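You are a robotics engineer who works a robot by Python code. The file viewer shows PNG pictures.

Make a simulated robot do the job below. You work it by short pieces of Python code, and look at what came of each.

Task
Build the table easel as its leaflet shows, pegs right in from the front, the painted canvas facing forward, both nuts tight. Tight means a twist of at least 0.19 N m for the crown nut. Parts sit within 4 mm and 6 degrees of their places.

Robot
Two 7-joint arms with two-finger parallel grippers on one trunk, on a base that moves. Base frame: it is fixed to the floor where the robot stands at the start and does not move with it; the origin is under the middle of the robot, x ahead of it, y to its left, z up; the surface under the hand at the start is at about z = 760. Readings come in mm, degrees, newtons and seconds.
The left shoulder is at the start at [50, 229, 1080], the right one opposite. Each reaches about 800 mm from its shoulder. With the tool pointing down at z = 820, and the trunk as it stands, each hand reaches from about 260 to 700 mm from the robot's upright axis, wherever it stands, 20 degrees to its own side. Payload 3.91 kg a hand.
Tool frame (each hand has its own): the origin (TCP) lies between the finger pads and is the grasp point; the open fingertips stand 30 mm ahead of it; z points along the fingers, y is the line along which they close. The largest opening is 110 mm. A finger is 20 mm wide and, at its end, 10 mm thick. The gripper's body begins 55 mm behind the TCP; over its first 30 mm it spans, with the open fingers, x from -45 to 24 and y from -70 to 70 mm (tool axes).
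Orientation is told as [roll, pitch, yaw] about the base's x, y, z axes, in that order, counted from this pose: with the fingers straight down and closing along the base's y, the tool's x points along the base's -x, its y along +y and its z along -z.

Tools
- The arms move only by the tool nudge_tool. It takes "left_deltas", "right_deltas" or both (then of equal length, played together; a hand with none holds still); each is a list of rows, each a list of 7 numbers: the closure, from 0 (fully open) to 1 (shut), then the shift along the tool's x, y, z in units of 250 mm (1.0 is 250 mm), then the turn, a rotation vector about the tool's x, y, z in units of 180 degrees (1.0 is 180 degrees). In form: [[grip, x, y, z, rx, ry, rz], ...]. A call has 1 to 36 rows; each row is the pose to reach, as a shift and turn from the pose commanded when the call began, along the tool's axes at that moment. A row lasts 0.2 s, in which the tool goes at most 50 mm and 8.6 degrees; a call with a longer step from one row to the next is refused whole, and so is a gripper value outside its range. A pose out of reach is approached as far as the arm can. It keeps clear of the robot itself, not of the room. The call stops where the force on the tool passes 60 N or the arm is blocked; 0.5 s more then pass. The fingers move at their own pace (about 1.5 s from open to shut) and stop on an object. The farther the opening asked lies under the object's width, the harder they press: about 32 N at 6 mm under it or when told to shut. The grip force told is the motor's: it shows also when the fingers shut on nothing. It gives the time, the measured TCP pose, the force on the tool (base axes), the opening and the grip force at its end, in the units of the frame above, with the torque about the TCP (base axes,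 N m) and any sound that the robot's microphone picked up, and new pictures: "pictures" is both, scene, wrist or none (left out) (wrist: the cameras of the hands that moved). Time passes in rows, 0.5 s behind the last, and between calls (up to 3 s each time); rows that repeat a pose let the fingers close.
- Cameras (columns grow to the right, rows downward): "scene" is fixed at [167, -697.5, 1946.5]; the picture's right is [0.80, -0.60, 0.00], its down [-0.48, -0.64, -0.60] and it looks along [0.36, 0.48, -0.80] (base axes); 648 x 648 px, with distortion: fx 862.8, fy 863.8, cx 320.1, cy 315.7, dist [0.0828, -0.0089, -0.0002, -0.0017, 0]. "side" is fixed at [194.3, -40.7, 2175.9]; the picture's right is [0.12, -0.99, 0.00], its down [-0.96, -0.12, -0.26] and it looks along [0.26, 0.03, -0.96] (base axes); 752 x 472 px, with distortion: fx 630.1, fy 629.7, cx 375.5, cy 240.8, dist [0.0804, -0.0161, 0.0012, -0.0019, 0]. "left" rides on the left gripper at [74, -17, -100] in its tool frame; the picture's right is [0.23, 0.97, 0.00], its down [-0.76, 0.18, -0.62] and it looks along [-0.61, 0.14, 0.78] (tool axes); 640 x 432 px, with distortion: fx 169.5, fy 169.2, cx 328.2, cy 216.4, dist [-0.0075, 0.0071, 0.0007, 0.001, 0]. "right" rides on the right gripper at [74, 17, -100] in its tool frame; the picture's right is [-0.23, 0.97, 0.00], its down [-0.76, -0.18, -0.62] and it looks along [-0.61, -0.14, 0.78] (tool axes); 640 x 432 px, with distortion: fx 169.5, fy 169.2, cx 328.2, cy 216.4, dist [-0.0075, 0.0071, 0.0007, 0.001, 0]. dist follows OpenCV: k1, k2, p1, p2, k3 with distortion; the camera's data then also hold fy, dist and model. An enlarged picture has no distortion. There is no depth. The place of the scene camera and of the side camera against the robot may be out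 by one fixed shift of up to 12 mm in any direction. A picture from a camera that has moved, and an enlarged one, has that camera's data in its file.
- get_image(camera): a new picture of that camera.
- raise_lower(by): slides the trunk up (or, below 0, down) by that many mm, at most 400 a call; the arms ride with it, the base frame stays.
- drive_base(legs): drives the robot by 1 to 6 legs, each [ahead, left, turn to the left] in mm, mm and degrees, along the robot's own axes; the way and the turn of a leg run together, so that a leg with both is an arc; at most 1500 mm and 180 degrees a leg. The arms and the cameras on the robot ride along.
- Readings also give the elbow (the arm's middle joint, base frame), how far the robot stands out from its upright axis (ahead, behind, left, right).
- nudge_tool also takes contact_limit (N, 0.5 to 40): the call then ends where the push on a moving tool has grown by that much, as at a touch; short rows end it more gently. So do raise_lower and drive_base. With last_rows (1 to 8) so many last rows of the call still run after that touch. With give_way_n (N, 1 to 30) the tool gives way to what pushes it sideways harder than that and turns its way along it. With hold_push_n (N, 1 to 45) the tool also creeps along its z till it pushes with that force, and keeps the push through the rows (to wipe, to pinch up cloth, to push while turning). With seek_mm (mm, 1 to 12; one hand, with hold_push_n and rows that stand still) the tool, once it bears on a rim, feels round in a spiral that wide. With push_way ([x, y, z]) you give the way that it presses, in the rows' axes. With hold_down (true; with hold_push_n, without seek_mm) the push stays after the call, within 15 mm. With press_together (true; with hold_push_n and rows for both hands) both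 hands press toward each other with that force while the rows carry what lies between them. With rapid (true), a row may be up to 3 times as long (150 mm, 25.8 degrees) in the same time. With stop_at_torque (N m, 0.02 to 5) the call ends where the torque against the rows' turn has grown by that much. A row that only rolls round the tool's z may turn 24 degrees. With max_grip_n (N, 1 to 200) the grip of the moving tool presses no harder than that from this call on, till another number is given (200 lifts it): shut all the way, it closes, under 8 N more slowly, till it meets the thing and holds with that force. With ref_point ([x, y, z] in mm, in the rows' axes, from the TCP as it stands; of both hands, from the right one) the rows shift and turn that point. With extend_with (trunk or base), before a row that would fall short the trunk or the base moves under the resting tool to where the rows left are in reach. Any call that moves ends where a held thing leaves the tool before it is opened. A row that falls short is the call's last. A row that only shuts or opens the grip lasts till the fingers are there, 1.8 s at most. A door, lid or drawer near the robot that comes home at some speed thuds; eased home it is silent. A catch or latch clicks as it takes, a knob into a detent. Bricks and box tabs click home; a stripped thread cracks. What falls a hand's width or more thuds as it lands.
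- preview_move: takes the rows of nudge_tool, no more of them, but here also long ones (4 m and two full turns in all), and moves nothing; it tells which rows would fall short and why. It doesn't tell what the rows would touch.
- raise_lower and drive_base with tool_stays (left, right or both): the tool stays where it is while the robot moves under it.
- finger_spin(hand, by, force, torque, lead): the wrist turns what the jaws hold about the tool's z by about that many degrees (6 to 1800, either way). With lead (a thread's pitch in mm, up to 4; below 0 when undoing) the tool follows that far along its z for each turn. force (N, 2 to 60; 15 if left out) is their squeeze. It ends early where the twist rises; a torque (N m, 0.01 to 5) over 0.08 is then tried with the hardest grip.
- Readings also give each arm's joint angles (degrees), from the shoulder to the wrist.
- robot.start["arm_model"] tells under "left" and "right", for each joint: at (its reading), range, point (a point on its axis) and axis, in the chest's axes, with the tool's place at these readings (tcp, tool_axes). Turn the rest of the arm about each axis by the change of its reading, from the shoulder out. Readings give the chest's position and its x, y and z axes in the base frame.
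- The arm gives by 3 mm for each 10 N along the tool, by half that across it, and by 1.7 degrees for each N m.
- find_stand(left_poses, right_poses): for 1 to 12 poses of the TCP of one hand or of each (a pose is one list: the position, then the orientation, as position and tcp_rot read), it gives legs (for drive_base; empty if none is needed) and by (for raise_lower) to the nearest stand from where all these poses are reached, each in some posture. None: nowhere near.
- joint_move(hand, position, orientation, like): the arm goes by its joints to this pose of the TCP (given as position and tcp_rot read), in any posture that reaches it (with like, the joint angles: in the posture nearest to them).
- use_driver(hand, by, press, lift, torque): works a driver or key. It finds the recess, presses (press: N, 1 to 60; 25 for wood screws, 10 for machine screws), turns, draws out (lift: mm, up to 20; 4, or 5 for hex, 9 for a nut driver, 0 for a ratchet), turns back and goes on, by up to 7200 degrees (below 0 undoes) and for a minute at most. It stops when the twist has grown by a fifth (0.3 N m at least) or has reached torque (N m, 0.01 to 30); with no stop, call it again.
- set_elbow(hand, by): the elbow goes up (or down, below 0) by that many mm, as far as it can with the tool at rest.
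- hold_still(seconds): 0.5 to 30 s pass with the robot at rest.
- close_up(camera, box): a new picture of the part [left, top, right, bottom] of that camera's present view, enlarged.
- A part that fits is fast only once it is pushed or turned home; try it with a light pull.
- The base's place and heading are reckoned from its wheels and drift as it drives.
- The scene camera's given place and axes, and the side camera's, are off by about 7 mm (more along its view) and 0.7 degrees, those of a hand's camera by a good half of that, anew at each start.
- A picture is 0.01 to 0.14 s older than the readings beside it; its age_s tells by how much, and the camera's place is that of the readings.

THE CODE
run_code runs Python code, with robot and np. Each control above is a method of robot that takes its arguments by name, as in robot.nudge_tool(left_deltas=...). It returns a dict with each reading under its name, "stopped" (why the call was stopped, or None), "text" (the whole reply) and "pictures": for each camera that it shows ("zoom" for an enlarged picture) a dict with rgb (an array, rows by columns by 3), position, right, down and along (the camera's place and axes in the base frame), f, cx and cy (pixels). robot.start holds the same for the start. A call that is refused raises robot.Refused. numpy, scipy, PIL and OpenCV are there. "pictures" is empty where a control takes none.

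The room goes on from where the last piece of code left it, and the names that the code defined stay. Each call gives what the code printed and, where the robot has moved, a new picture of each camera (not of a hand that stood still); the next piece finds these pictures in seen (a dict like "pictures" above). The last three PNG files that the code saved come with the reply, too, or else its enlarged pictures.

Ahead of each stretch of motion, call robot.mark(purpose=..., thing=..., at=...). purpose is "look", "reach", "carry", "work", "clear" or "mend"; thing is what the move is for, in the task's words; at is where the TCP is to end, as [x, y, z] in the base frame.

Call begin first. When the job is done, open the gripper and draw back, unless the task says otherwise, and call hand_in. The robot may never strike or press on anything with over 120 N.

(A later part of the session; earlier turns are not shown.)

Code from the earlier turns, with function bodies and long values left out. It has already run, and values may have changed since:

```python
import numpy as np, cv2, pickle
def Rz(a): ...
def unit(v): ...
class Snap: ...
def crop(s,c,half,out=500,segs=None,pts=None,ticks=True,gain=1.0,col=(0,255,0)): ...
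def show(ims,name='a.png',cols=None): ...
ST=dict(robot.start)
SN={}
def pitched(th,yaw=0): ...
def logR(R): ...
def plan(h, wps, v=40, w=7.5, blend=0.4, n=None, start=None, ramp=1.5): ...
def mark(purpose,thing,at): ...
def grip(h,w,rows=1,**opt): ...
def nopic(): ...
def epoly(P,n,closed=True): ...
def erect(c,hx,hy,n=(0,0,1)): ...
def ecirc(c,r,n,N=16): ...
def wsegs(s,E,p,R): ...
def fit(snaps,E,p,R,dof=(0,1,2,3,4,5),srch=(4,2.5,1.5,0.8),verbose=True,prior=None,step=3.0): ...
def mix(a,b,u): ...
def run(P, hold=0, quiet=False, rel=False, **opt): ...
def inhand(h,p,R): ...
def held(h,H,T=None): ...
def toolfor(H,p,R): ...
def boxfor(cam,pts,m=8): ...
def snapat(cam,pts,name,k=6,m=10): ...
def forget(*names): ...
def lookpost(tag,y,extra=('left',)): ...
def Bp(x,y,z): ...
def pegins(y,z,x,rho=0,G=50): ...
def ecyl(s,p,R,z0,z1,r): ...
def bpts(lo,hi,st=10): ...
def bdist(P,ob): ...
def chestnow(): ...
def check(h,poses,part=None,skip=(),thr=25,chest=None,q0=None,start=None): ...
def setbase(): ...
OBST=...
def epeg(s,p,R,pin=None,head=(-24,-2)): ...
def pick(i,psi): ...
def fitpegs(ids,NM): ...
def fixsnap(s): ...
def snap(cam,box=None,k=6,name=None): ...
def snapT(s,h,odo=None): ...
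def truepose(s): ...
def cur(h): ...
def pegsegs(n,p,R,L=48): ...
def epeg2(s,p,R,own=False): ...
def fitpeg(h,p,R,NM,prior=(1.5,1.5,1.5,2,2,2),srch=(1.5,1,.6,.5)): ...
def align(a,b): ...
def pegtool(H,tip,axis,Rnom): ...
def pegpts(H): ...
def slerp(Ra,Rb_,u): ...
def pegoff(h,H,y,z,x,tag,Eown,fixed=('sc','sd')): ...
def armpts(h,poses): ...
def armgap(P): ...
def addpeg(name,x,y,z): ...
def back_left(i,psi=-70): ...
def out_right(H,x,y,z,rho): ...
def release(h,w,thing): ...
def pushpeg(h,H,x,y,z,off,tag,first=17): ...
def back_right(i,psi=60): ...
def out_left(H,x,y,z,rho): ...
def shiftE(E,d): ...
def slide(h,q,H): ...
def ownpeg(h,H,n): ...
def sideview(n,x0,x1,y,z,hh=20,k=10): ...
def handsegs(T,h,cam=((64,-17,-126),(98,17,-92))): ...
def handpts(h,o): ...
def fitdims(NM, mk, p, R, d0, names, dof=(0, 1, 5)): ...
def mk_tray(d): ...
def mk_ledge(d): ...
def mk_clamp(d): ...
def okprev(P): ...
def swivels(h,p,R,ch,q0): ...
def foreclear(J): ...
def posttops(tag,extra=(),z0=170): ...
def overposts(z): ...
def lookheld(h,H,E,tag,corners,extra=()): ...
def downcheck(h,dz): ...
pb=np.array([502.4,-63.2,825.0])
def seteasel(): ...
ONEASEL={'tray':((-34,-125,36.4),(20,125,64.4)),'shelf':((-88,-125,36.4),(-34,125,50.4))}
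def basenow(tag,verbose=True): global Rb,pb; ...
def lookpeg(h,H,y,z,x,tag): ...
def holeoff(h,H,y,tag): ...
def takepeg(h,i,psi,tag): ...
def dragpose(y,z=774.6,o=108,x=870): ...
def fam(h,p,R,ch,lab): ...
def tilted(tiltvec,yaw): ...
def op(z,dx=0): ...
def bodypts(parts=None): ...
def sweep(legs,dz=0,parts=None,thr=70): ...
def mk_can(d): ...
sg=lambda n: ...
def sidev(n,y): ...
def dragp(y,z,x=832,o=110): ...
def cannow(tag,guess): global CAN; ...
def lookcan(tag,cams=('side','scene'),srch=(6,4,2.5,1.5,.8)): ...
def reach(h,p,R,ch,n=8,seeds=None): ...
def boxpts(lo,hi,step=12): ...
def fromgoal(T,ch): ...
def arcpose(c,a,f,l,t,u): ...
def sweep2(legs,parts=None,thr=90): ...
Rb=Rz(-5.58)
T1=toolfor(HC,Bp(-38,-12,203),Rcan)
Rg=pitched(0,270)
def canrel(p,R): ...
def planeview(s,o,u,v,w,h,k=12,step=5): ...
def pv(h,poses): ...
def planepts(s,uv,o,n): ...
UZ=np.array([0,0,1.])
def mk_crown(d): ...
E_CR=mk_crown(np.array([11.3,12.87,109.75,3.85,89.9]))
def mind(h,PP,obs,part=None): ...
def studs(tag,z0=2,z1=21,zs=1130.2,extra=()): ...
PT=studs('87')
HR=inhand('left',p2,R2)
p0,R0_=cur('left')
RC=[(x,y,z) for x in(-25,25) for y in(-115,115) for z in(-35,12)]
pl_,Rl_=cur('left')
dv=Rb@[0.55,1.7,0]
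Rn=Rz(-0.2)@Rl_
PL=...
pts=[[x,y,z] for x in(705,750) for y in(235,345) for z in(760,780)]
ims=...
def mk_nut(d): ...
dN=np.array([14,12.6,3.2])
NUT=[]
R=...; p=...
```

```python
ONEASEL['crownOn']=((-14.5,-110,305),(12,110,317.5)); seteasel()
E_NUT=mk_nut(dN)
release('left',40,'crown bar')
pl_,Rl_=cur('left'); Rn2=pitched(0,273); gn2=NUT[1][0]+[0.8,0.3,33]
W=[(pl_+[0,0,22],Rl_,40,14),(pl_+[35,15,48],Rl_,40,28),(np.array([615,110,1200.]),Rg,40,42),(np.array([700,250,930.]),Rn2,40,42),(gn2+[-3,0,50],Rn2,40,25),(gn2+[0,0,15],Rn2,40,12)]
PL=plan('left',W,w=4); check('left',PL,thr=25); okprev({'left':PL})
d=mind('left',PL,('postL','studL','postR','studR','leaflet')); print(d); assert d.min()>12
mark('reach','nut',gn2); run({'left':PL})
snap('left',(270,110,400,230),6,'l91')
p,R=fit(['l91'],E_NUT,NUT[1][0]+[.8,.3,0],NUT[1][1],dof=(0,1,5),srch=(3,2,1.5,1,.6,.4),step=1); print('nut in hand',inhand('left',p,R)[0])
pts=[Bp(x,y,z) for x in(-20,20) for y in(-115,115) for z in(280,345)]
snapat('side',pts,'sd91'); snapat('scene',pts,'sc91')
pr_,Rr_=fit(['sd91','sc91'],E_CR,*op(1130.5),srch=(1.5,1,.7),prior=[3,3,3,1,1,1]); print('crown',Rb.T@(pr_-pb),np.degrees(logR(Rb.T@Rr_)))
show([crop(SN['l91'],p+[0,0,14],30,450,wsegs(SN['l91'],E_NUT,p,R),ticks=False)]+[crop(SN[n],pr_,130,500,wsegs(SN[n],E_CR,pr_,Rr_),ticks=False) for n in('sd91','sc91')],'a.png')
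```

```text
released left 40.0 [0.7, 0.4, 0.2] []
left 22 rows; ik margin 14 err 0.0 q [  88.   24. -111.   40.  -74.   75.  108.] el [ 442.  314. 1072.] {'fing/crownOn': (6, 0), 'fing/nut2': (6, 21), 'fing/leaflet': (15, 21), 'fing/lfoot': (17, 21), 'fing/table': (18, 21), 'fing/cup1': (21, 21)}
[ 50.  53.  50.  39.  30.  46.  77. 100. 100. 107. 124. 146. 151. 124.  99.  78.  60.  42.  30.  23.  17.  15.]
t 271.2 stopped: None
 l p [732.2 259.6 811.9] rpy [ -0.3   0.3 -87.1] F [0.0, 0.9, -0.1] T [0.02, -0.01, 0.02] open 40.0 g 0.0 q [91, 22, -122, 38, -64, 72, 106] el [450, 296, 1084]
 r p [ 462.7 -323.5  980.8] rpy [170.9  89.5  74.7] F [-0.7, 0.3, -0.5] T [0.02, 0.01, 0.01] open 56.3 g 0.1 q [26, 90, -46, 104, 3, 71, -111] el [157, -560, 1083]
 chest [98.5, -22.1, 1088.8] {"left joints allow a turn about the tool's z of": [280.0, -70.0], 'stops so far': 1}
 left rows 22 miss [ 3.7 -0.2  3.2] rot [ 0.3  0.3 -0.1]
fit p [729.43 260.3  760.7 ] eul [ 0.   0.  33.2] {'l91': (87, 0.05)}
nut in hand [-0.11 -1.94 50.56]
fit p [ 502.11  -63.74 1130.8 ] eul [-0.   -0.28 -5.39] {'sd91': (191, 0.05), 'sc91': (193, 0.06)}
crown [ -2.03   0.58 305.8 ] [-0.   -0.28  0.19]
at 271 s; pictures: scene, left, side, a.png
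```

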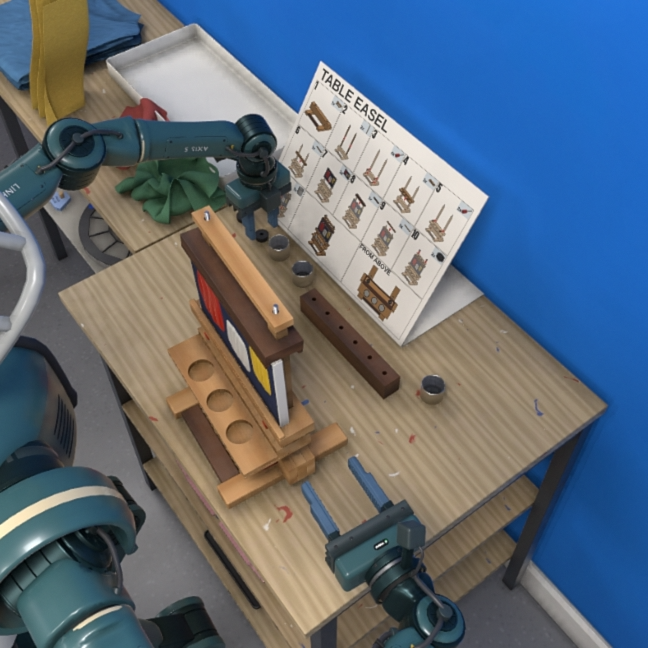

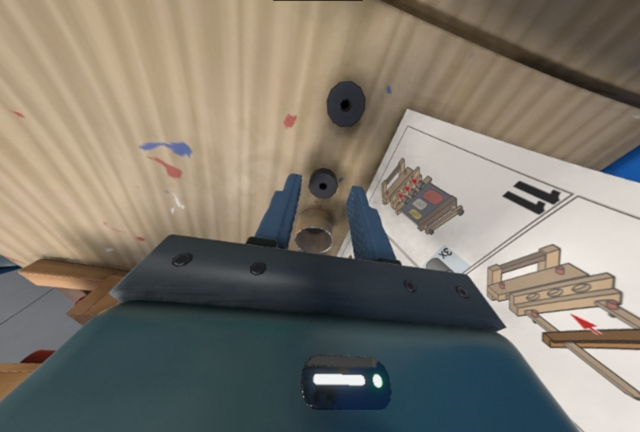

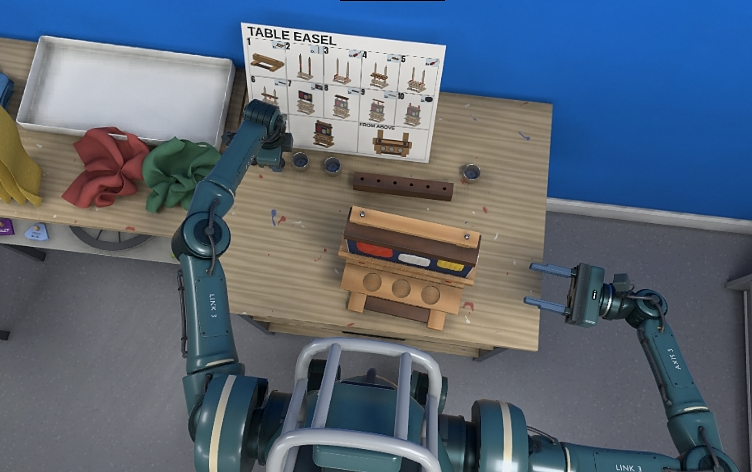

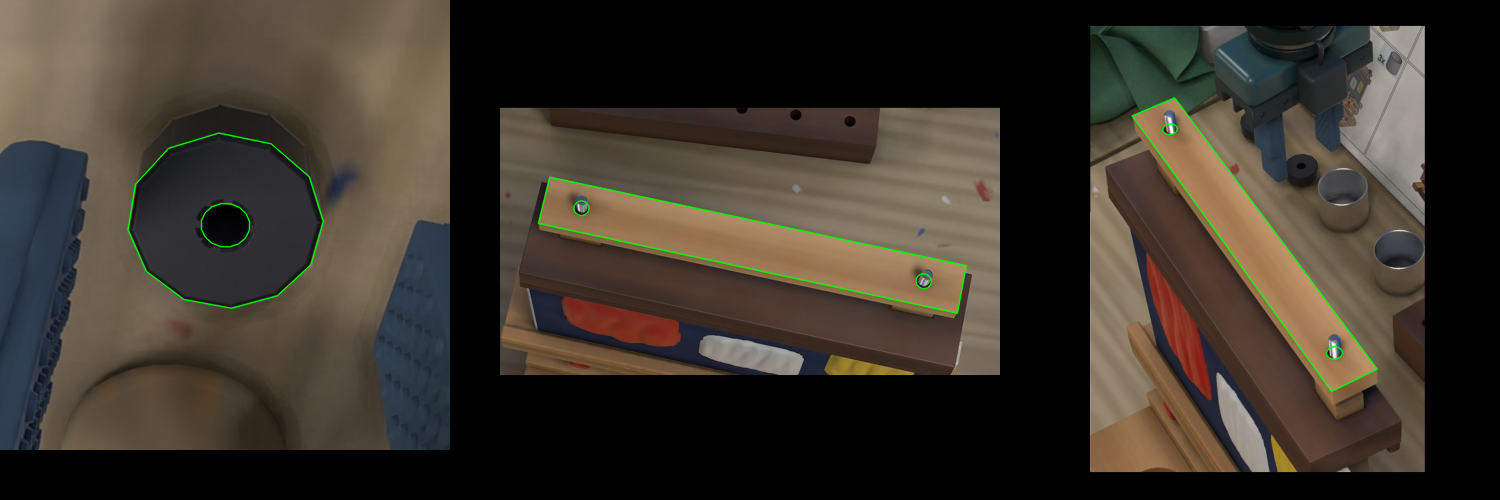

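```python
def nutinhand(n,p,R,verbose=True):
    s=SN[n]; pp,RR=fit([n],E_NUT,p,R,dof=(0,1,2,5),srch=(2,1.2,.6,.4),step=1,verbose=verbose,prior=[5,5,50,1,1,20]); return inhand('left',pp,RR),(pp,RR)
for n,i in(('l78',1),('l85',1),('l86',1),('l91',1),('l85',0)):
    pp,RR=fit([n],E_NUT,NUT[i][0]+[1,.3,0],NUT[i][1],dof=(0,1,2,5),srch=(2,1.2,.6,.4),step=1,prior=[5,5,50,1,1,20])
H,(p,R)=nutinhand('l91',p,R); print(H[0])
nopic()
```

```text
fit p [729.66 259.01 758.5 ] eul [ 0.    0.   32.89] {'l78': (88, 0.06)}
fit p [729.04 259.15 760.03] eul [ 0.    0.   32.74] {'l85': (88, 0.04)}
fit p [729.12 259.8  759.95] eul [ 0.    0.   32.81] {'l86': (88, 0.05)}
fit p [729.47 260.11 760.35] eul [ 0.    0.   33.13] {'l91': (88, 0.04)}
fit p [728.31 320.73 760.46] eul [ 0.    0.   20.03] {'l85': (88, 0.04)}
fit p [729.47 260.12 760.36] eul [ 0.    0.   33.11] {'l91': (88, 0.04)}
[-0.3  -1.91 50.89]
at 271 s; pictures: z.png
```

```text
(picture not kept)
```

```python
E_NUT=mk_nut([14,12.557,3.2])
H,(p,R)=nutinhand('l91',p,R); print(H[0])
pl_,Rl_=cur('left'); tgt=pl_+Rl_@(H[0]-[0,0,33.2])
run({'left':plan('left',[(tgt,Rl_,40,5)],w=2)},rel=True,quiet=True)
snap('left',(270,120,400,240),6,'l92'); H,(p,R)=nutinhand('l92',p,R); print(H[0],cur('left')[0],ST['left_ft_force'])
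show([crop(SN['l92'],p+[0,0,14],30,450,wsegs(SN['l92'],E_NUT,p,R),ticks=False)],'a.png')
```

```text
fit p [729.42 260.35 760.81] eul [ 0.   0.  33.1] {'l91': (88, 0.04)}
[-0.06 -1.95 50.45]
fit p [729.05 259.38 760.14] eul [ 0.   0.  32.9] {'l92': (88, 0.05)}
[ 0.43  1.36 32.23] [727.91 258.7  792.38] [-0.3, -0.3, -0.2]
at 272 s; pictures: scene, left, side, a.png
```

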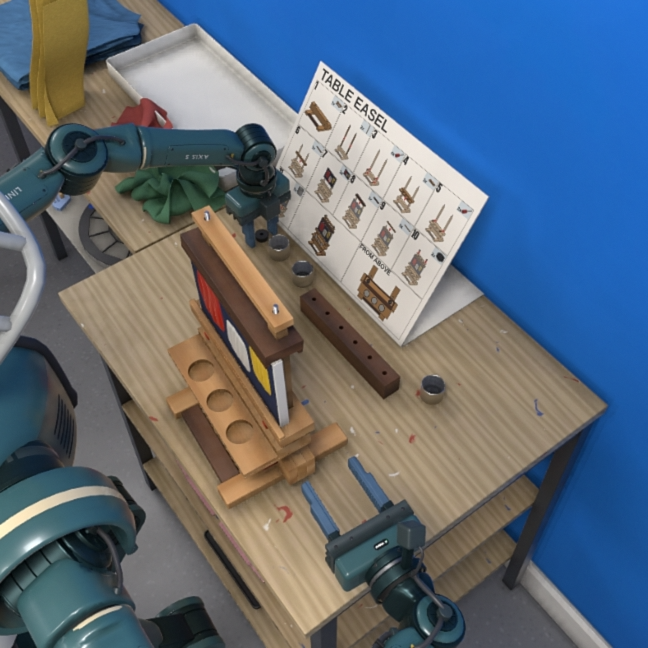

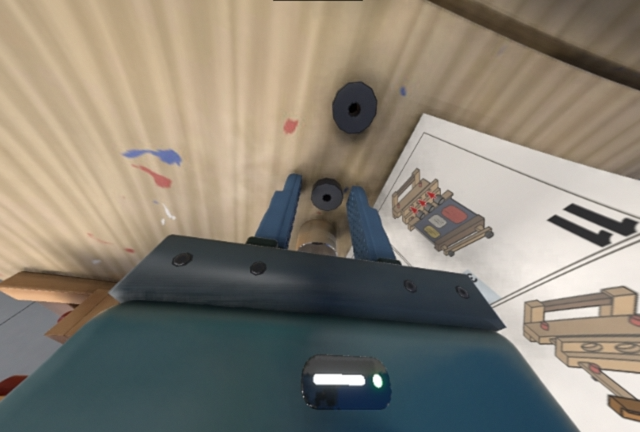

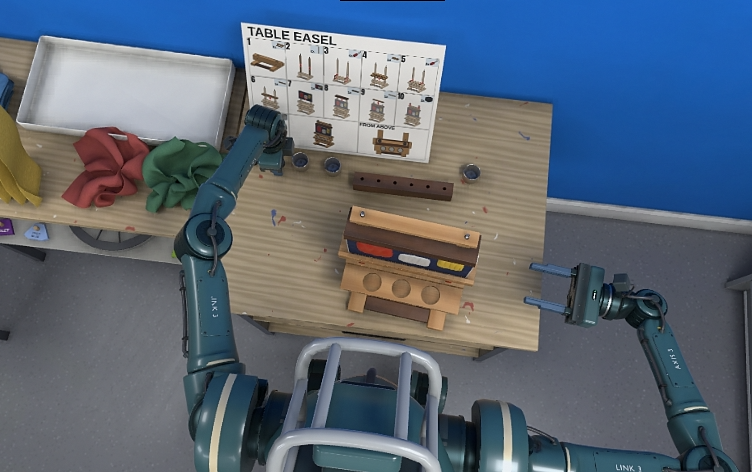

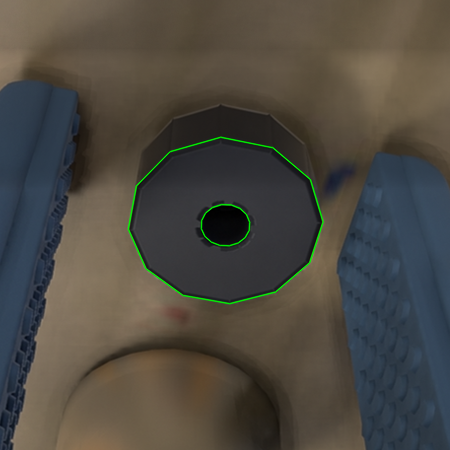

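```python
mark('reach','nut',cur('left')[0]); grip('left',0)
snap('left',(270,120,400,240),6,'l93'); HN,(p,R)=nutinhand('l93',*held('left',(H[0]*[1,0,1],H[1]))); print(HN[0],ST['left_opening'])
del OBST['nut2']
PT=studs('93',z0=13,z1=22)
def studtop(y): 
    p,R=PT[y]; return p+R@[0,0,24]
def overstud(y,gap,yaw):
    R=pitched(0,yaw); return studtop(y)+[0,0,gap]-R@HN[0],R
p0,R0_=cur('left'); T1=overstud(90,7,270)
W=[(p0+[-4,0,50],R0_,0,22),(np.array([640,190,1130.]),Rg,0,42),(T1[0]+[20,30,28],T1[1],0,32),(T1[0],T1[1],0,12)]
PL=plan('left',W,w=4); NP_=boxpts((-13,-13,18),(13,13,32.5),6)
check('left',PL,NP_,thr=25); okprev({'left':PL})
d=mind('left',PL,('postL','studL','crownOn','clampOn','leaflet'),NP_); print(d)
nopic()
```

```text
t 273.1 stopped: None
 l p [728.6 259.1 792.2] rpy [ -0.3   0.3 -87.1] F [-0.5, -0.1, 0.5] T [0.0, 0.0, 0.03] open 23.7 g 31.4 q [90, 22, -122, 39, -64, 71, 106] el [450, 297, 1076]
 r p [ 462.7 -323.5  980.8] rpy [170.9  89.5  74.7] F [-0.5, 1.3, 0.0] T [0.02, 0.02, -0.03] open 56.3 g 0.0 q [26, 90, -46, 104, 3, 71, -111] el [157, -560, 1083]
 chest [98.5, -22.1, 1088.8] {'left_mean force': [-0.17, 0.05, -0.12], 'right_mean force': [-0.1, 0.13, -0.01], "left joints allow a turn about the tool's z of": [280.0, -70.0], 'stops so far': 1}
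fit p [728.16 256.91 756.67] eul [ 0.   -0.01 31.6 ] {'l93': (86, 0.06)}
[-2.18  0.39 35.85] 23.7
Traceback (most recent call last):
  File "code141", line 4, in <module>
    PT=studs('93',z0=13,z1=22)
  File "code133", line 10, in studs
    snapat('scene',pts,'sc'+tag); snapat('side',pts,'sd'+tag); NM=['sc'+tag,'sd'+tag]+list(extra); out={}
    ~~~~~~^^^^^^^^^^^^^^^^^^^^^^
ValueError: The truth value of an array with more than one element is ambiguous. Use a.any() or a.all()
at 273 s; pictures: scene, left, side, 2089_zoom.png, 2090_zoom.png, 2091_zoom.png
```

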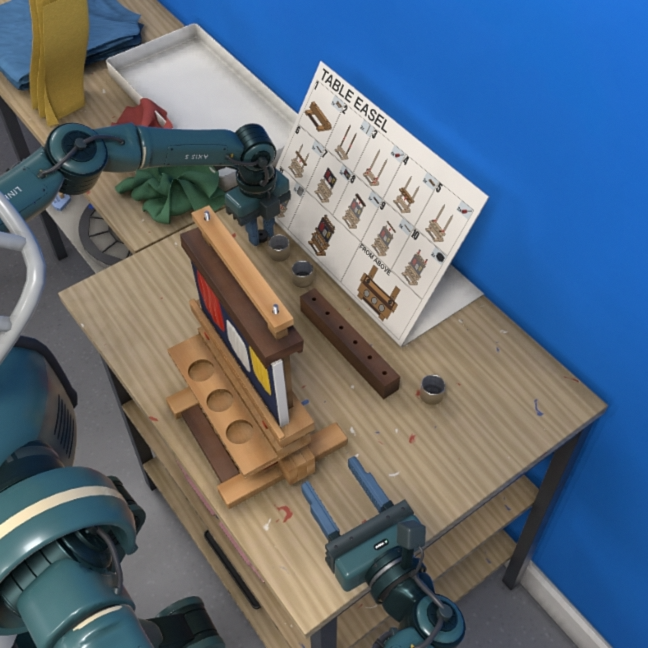

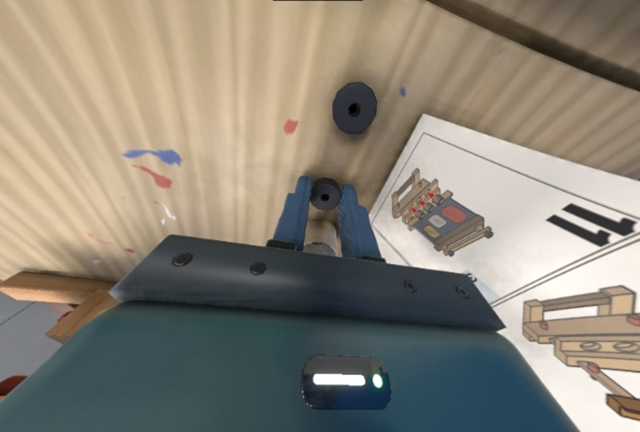

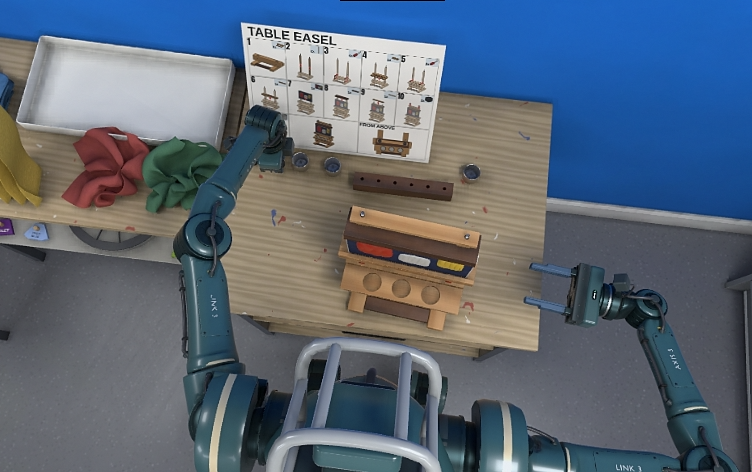

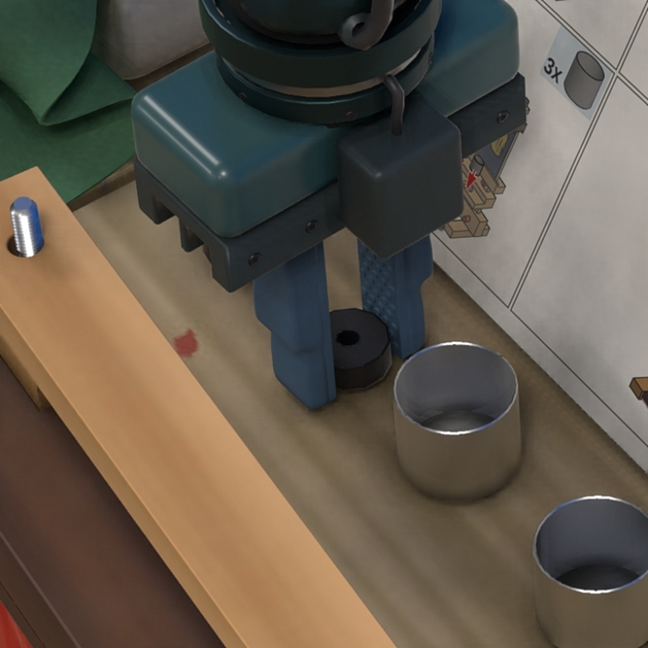

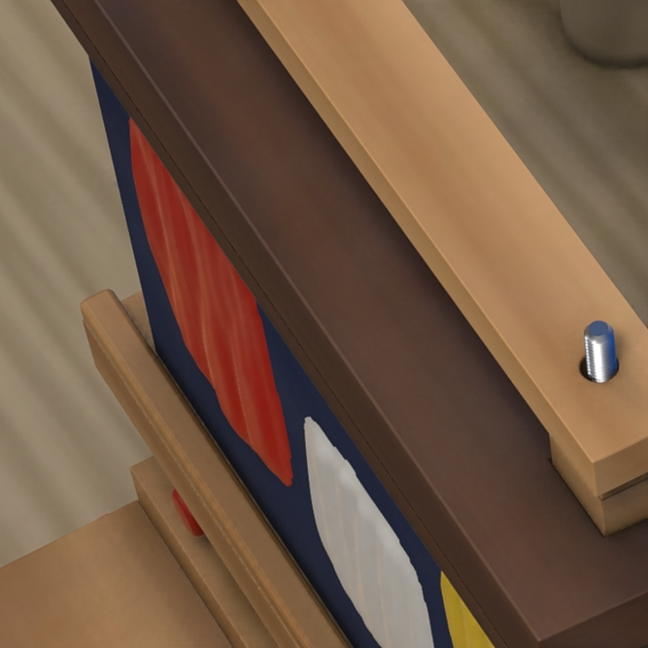

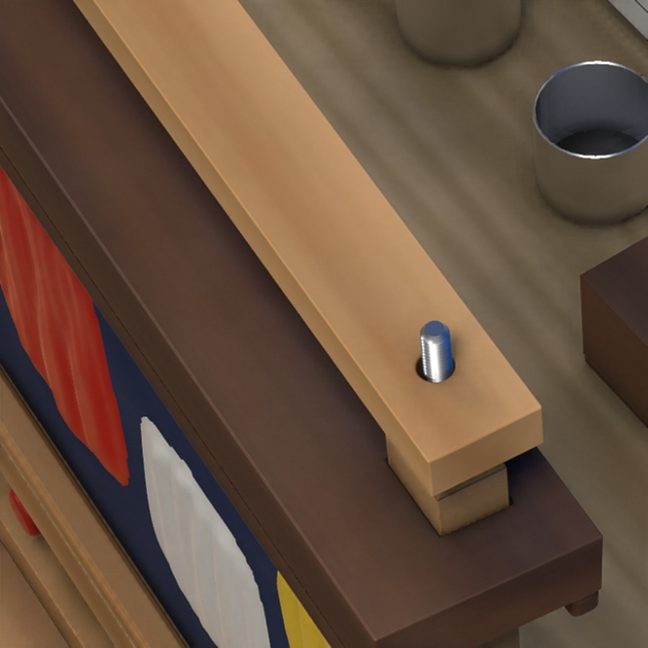

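```python
import traceback
try: snapat('scene',[Bp(0,90,330),Bp(0,-90,330)],'scx')
except Exception: print(traceback.format_exc())
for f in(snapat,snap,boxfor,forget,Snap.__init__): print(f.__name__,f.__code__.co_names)
nopic()
```

```text
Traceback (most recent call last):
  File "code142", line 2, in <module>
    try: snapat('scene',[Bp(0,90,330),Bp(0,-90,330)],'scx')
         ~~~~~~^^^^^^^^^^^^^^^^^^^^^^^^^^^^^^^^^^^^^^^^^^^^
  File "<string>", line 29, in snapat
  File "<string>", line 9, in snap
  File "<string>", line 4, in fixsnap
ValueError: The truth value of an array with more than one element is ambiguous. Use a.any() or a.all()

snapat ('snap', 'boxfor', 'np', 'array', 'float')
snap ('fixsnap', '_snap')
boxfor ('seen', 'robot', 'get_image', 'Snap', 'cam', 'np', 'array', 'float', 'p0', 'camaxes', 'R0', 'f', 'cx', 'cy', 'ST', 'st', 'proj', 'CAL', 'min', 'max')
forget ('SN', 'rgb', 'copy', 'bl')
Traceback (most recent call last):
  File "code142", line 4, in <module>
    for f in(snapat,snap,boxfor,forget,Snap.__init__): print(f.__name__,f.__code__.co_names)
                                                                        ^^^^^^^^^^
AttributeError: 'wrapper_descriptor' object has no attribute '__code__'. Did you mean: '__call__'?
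at 273 s; pictures: 2094_zoom.png, 2095_zoom.png
```

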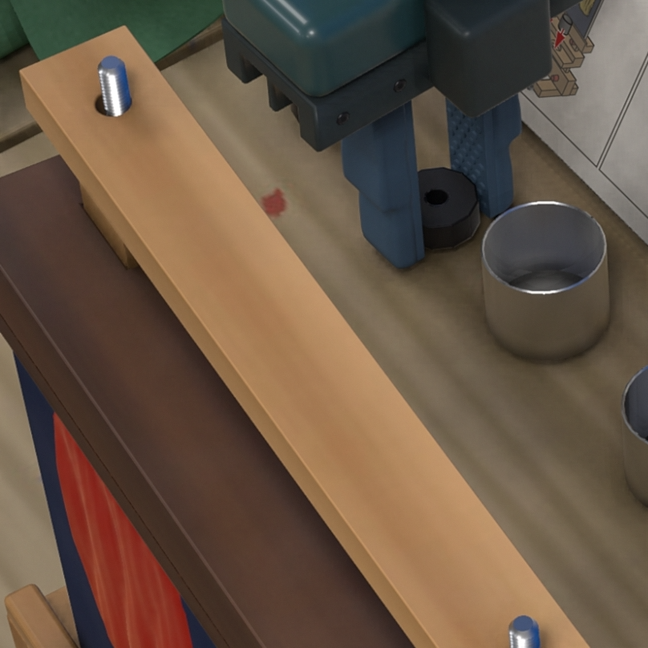

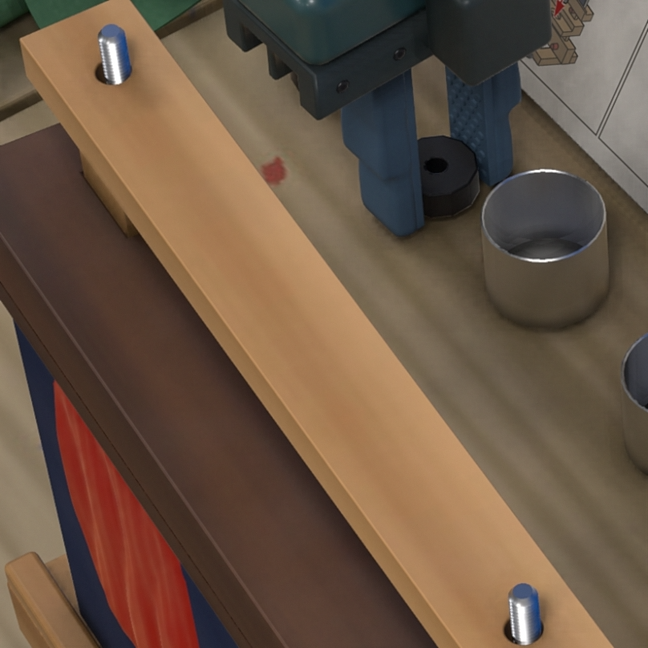

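```python
import dis
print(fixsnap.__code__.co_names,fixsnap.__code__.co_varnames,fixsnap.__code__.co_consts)
dis.dis(fixsnap)
nopic()
```

```text
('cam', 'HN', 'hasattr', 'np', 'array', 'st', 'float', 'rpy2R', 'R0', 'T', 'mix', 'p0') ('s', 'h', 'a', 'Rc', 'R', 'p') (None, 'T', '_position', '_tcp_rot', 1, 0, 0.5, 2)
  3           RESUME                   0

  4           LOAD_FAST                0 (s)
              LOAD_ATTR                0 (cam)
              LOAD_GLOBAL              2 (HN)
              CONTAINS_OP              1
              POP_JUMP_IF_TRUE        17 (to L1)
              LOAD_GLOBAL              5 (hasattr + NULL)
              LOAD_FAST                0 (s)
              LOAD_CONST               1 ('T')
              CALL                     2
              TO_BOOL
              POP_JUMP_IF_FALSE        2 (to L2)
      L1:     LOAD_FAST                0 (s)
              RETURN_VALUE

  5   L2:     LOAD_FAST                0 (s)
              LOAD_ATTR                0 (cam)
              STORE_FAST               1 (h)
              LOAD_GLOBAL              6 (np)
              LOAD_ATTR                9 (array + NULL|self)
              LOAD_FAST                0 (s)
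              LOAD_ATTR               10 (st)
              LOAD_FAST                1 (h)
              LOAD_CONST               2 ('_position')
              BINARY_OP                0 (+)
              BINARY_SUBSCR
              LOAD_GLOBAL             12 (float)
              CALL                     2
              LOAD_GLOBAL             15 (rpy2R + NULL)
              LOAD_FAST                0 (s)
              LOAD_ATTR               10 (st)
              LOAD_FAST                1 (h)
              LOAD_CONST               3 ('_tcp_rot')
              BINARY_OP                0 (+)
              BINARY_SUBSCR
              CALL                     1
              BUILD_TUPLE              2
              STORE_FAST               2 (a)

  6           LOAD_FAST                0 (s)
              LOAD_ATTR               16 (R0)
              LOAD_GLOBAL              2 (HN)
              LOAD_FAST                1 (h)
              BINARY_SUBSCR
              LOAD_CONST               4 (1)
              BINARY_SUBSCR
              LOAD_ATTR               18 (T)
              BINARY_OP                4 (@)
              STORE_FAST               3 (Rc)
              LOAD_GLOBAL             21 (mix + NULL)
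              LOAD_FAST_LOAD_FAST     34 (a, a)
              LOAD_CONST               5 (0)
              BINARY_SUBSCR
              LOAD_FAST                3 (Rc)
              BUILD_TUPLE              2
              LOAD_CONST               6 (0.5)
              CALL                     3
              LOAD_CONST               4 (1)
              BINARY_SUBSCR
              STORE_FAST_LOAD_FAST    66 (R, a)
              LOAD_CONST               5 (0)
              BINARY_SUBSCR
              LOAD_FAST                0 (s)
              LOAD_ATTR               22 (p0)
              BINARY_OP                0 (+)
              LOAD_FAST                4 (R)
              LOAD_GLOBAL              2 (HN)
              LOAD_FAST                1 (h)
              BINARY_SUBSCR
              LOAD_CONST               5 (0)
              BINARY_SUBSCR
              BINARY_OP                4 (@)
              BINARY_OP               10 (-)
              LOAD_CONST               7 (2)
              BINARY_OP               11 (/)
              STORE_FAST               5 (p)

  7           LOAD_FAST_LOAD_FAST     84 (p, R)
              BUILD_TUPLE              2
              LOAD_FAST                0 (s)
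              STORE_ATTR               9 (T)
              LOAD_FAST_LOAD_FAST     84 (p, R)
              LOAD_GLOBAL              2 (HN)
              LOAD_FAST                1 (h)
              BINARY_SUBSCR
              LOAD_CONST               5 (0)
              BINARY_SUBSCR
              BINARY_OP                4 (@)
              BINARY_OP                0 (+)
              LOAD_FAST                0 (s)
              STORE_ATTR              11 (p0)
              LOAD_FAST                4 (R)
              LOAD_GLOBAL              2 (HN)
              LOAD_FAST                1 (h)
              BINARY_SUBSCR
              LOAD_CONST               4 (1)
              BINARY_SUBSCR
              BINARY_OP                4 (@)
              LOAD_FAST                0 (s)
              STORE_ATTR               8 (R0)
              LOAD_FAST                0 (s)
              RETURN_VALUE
at 273 s; pictures: z.png
```

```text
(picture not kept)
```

```python
HN={}
for h,n in(('left','l92'),('right','r83')):
    s=SN[n]; p_,R_=s.T; HN[h]=(R_.T@(s.p0-p_),R_.T@s.R0); print(h,HN[h][0].round(2),HN[h][1].round(3))
s=SN['l85']; print(s.T[1].T@(s.p0-s.T[0]))
# nut model without the edges that the pads hide
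def nutedges(R,Rt):
    return [e for e in E_NUT if np.linalg.norm(e[0][:2])<5 or abs((Rt.T@R@unit((e[0]+e[1])*[1,1,0]))[1])<0.75]
p,R=held('left',(np.array([0.4,0.3,32.2]),H[1]))
p,R=fit(['l93'],nutedges(R,cur('left')[1]),p,R,dof=(0,1,5),srch=(1.5,1,.6,.4),step=1); HNUT=inhand('left',p,R); print(HNUT[0])
imn=crop(SN['l93'],p+[0,0,14],30,450,wsegs(SN['l93'],E_NUT,p,R),ticks=False)
PT=studs('93',z0=13,z1=22)
def studtop(y): 
    p,R=PT[y]; return p+R@[0,0,24]
def overstud(y,gap,yaw):
    R=pitched(0,yaw); return studtop(y)+[0,0,gap]-R@HNUT[0],R
p0,R0_=cur('left'); T1=overstud(90,7,270)
W=[(p0+[-4,0,50],R0_,0,22),(np.array([640,190,1130.]),Rg,0,42),(T1[0]+[20,30,28],T1[1],0,32),(T1[0],T1[1],0,12)]
PL=plan('left',W,w=4); NP_=boxpts((-13,-13,18),(13,13,32.5),6)
check('left',PL,NP_,thr=25); okprev({'left':PL})
d=mind('left',PL,('postL','studL','crownOn','clampOn','leaflet'),NP_); print(d)
show([imn],'b.png')
```

```text
left [  73.6  -17.3 -100.1] [[ 0.23 -0.76 -0.61]
 [ 0.97  0.18  0.14]
 [ 0.   -0.62  0.78]]
right [  73.6   17.3 -100.1] [[-0.23 -0.76 -0.61]
 [ 0.97 -0.18 -0.14]
 [-0.   -0.62  0.78]]
[  73.6  -17.3 -100.1]
fit p [727.55 259.62 760.33] eul [ 0.   -0.01 31.94] {'l93': (52, 0.03)}
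[ 0.58 -0.1  32.2 ]
fit p [ 511.68   25.6  1130.14] eul [ 0.04 -0.4  -5.56] {'sc93': (18, 0.03), 'sd93': (18, 0.09)}
90 stud in easel frame [ -1.19  90.43 305.14] moved [0.08 0.73 0.  ]
fit p [ 494.28 -153.53 1130.28] eul [ 0.01 -0.42 -5.56] {'sc93': (18, 0.02), 'sd93': (18, 0.02)}
-90 stud in easel frame [ -1.08 -89.55 305.28] moved [-0.01  0.43  0.  ]
left 21 rows; ik margin 15 err 0.0 q [ 146.   13. -117.   78.  -36.   95.  144.] el [ 328.  259. 1339.] {'part/table': (3, 0), 'fing/table': (5, 0), 'part/studL': (8, 20), 'fing/studL': (10, 20), 'part/cup1': (17, 0), 'part/crownOn': (18, 20), 'fing/cup1': (20, 0), 'fing/crownOn': (21, 20)}
[ 28.  37.  52.  78. 107. 136. 153. 140. 127. 119. 105.  96.  90.  69.  46.  39.  32.  24.  17.  10.   8.]
at 273 s; pictures: scene, side, a.png, b.png
```

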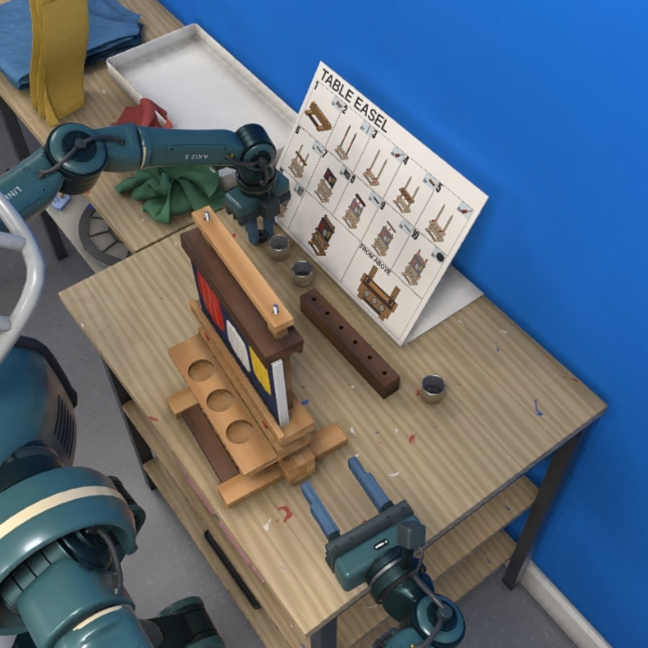

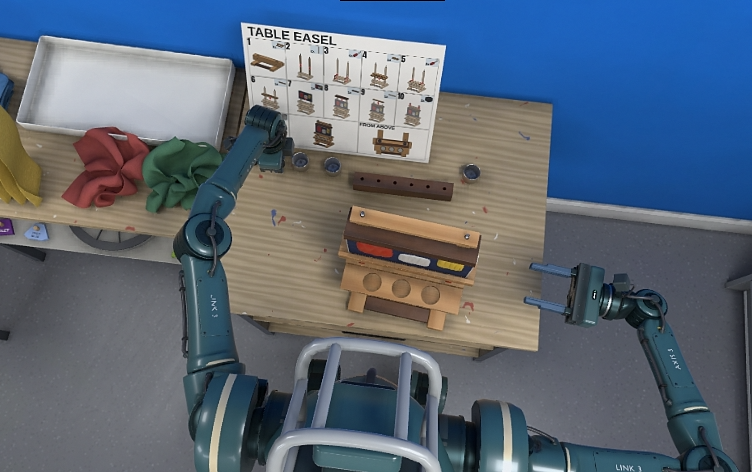

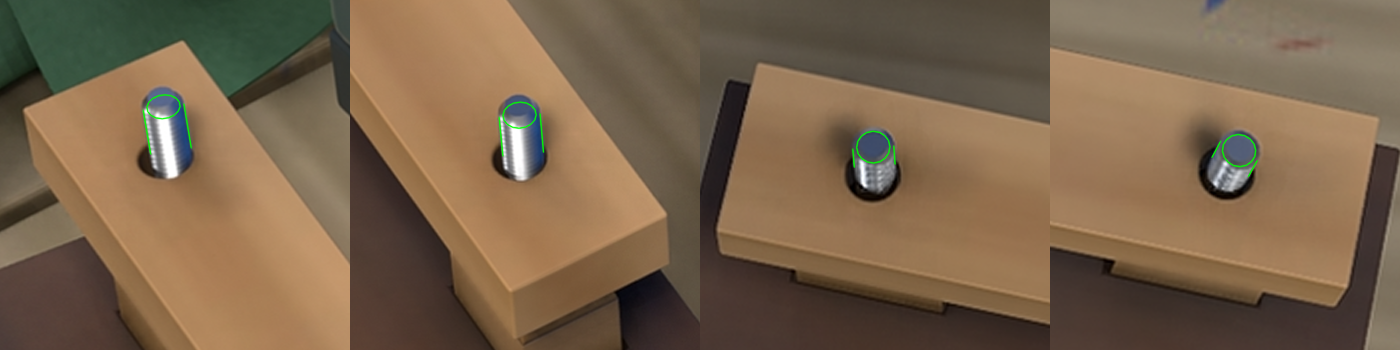

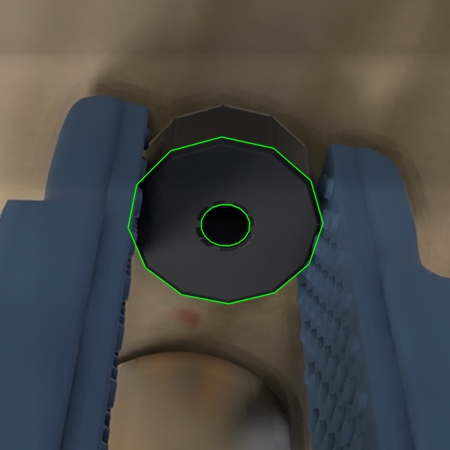

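```python
mark('carry','nut',T1[0]); run({'left':PL})
CRW=(pr_,Rr_)
def studinhand(tag,y,box=(230,60,420,260),show_=True):
    snap('left',box,6,'l'+tag); s=SN['l'+tag]
    pts=[studtop(y)+[a,b,c] for a in(-30,30) for b in(-30,30) for c in(-30,40)]
    snapat('scene',pts,'sc'+tag)
    p,R=fit(['l'+tag],E_CRV,*CRW,dof=(0,1,2,5),srch=(3,2,1,.6,.4),step=1,prior=[5,5,3,1,1,.5])
    st=p+R@(CRW[1].T@(studtop(y)-CRW[0])); tp,tR=s.T; v=tR.T@(st-tp); print('stud top in hand',v,'minus nut',v-HNUT[0],'| by readings',tR.T@(studtop(y)-tp))
    pn,Rn=held('left',HNUT)
    show([crop(s,st,45,600,wsegs(s,E_CRV,p,R),ticks=False),crop(SN['sc'+tag],studtop(y)+[0,0,8],30,600,wsegs(SN['sc'+tag],E_NUT,pn,Rn),ticks=False)],'a.png')
    return v
E_CRV=erect((0,0,11.3),12.87,109.75)
v=studinhand('94',90)
```

```text
t 277.7 stopped: None
 l p [ 510.8   24.5 1193.1] rpy [  0.1  -0.2 -90.3] F [0.1, -0.4, -0.1] T [0.01, 0.01, -0.02] open 23.7 g 32.3 q [141, 16, -108, 78, -42, 99, 149] el [348, 267, 1321]
 r p [ 462.7 -323.5  980.8] rpy [170.9  89.5  74.7] F [-0.5, 0.9, -0.4] T [-0.01, -0.04, 0.0] open 56.3 g 0.0 q [26, 90, -46, 104, 3, 71, -111] el [157, -560, 1083]
 chest [98.6, -22.1, 1088.8] {"left joints allow a turn about the tool's z of": [330.0, -50.0], 'stops so far': 1}
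 left rows 21 miss [-0.8 -0.5 -0.2] rot [-0.2 -0.1 -0.3]
fit p [ 502.01  -65.03 1132.26] eul [-0.   -0.28 -5.21] {'l94': (194, 0.07)}
stud top in hand [ 6.93  0.71 37.44] minus nut [6.35 0.81 5.23] | by readings [ 8.19  1.07 38.9 ]
at 278 s; pictures: scene, left, side, a.png
```

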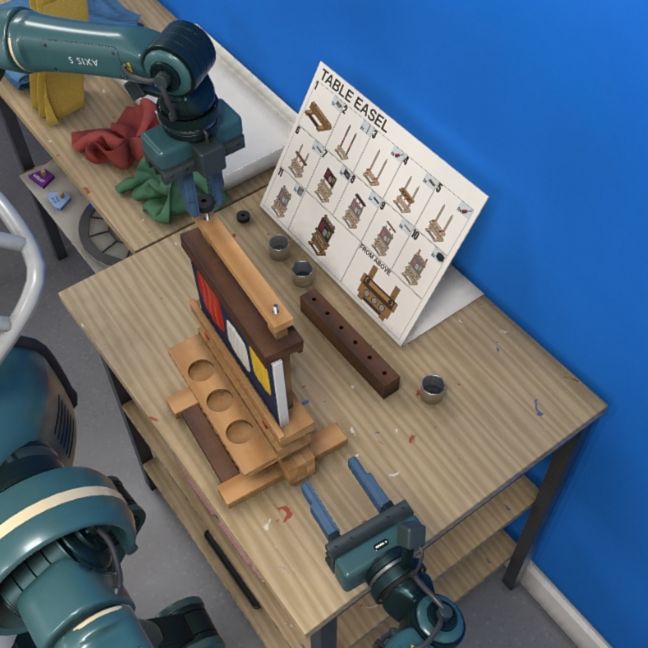

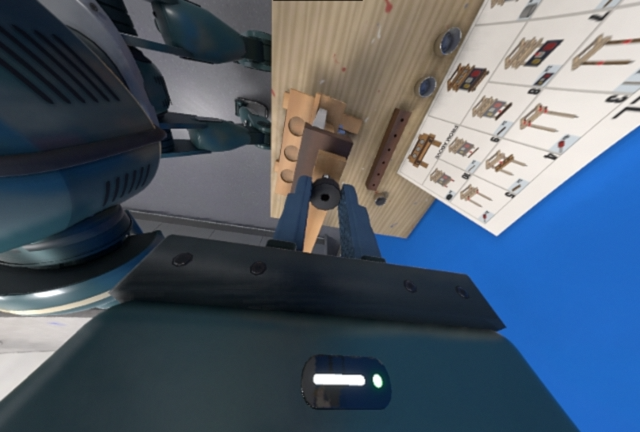

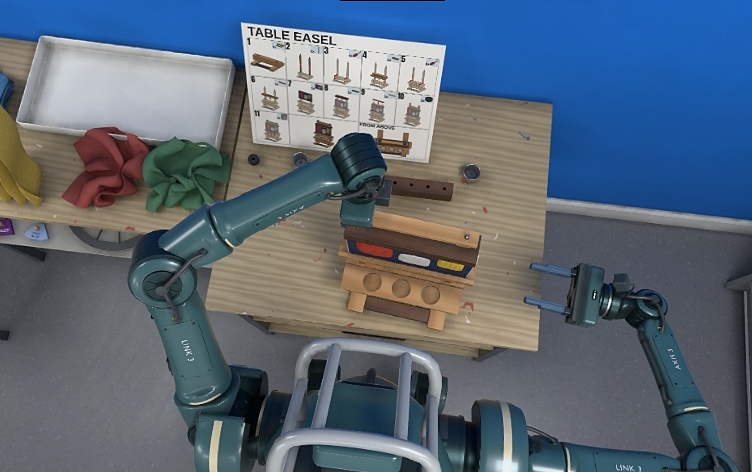

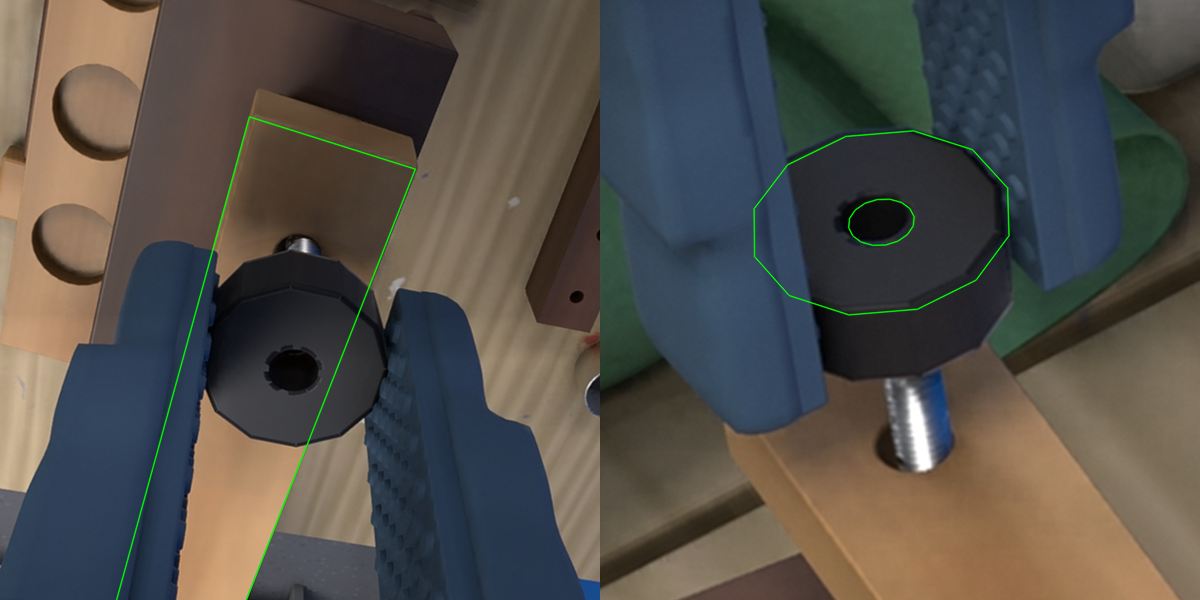

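```python
def studinhand(tag,y,box=(230,60,420,260),new=True):
    if new:
        snap('left',box,6,'l'+tag)
        snapat('scene',[studtop(y)+[a,b,c] for a in(-30,30) for b in(-30,30) for c in(-30,40)],'sc'+tag)
    s=SN['l'+tag]
    p,R=fit(['l'+tag],E_CRV,*CRW,dof=(0,1,2,5),srch=(3,2,1,.6,.4),step=1,prior=[5,5,3,1,1,.5])
    st=p+R@(CRW[1].T@(studtop(y)-CRW[0])); tp,tR=cur('left'); v=tR.T@(st-tp); print('stud top in hand',v,'minus nut',v-HNUT[0],'| by readings',tR.T@(studtop(y)-tp))
    pn,Rn=held('left',HNUT)
    En=[e for e in E_NUT if np.linalg.norm(e[0][:2])<5 or (Rn@e[0])[1]>4 or (Rn@e[0])[0]>4]
    # nut from the scene camera, at the height that the hand camera gives
    pn[2]=studtop(y)[2]+(v-HNUT[0])[2]
    pn2,Rn2_=fit(['sc'+tag],En,pn,Rn,dof=(0,1),srch=(2,1.2,.6,.4),step=1); print('scene: stud minus nut (tool axes)',tR.T@(studtop(y)-pn2))
    show([crop(s,st,45,600,wsegs(s,E_CRV,p,R)+wsegs(s,ecirc((0,0,-12),3.0,UZ),st,R),ticks=False),crop(SN['sc'+tag],studtop(y)+[0,0,8],30,600,wsegs(SN['sc'+tag],En,pn2,Rn2_),ticks=False)],'a.png')
    return v
v=studinhand('94',90,new=False)
```

```text
fit p [ 502.01  -65.03 1132.26] eul [-0.   -0.28 -5.21] {'l94': (194, 0.07)}
stud top in hand [ 0.73  0.73 37.45] minus nut [0.15 0.83 5.25] | by readings [ 1.99  1.1  38.91]
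fit p [ 510.72   26.48 1159.39] eul [-0.63 -0.12 28.79] {'sc94': (48, 0.07)}
scene: stud minus nut (tool axes) [-0.87  0.79  5.25]
at 278 s; pictures: a.png
```

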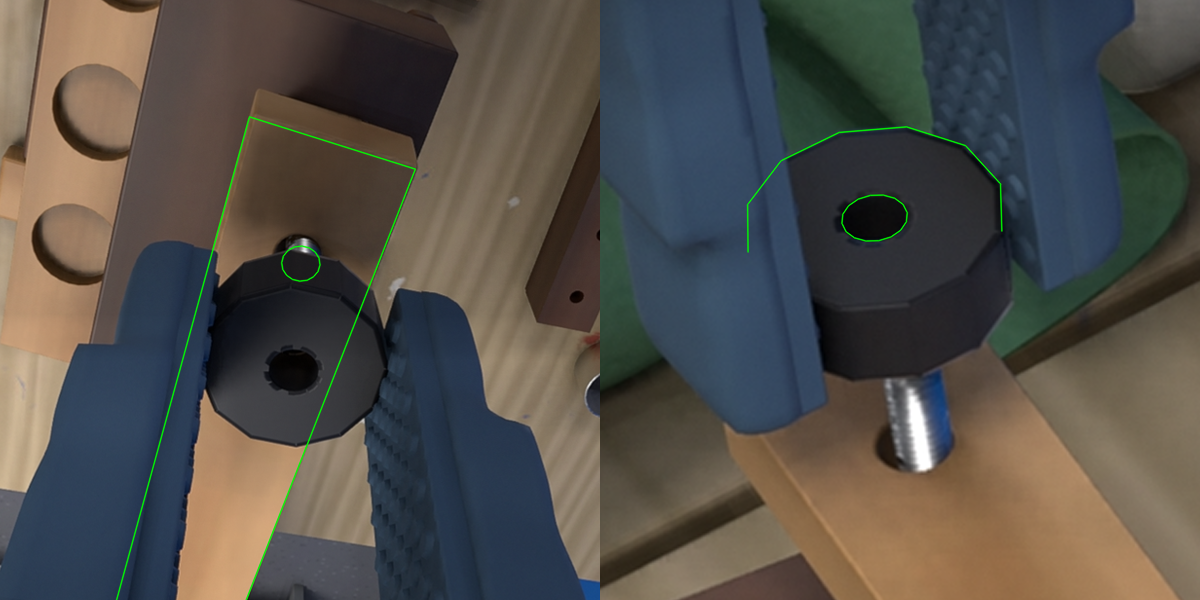

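```python
pl_,Rl_=cur('left'); dv=Rl_@[-0.2,0.95,0]; Rv=Rl_
PL=plan('left',[(pl_+dv+[0,0,-3],Rv,0,1.5),(pl_+dv+[0,0,-11],Rv,0,1.2)],w=2,blend=0.1); print(len(PL))
mark('carry','nut',pl_+dv+[0,0,-7]); run({'left':PL},rel=True,contact_limit=2.5)
v=studinhand('95',90)
```

```text
11
t 280.1 stopped: None
 l p [ 512.2   25.6 1183.6] rpy [  0.1  -0.1 -90.3] F [-0.6, 0.4, -0.1] T [-0.02, -0.01, 0.01] open 23.7 g 32.4 q [140, 16, -108, 80, -43, 98, 149] el [350, 272, 1320]
 r p [ 462.7 -323.5  980.8] rpy [170.9  89.5  74.7] F [0.5, 0.4, 1.0] T [0.02, -0.02, -0.01] open 56.3 g 0.0 q [26, 90, -46, 104, 3, 71, -111] el [157, -560, 1083]
 chest [98.6, -22.1, 1088.8] {"left joints allow a turn about the tool's z of": [330.0, -40.0], 'stops so far': 1}
 left rows 11 miss [0.9 2.1 1.5] rot [ 0.  -0.   0.1]
fit p [ 502.71  -64.89 1130.21] eul [-0.   -0.28 -5.36] {'l95': (180, 0.08)}
stud top in hand [-0.57  0.65 28.82] minus nut [-1.15  0.75 -3.39] | by readings [ 0.58  0.08 28.23]
fit p [ 510.75   25.41 1150.76] eul [-0.58 -0.15 28.79] {'sc95': (50, 0.07)}
scene: stud minus nut (tool axes) [ 0.19  0.77 -3.38]
at 280 s; pictures: scene, left, side, a.png
```

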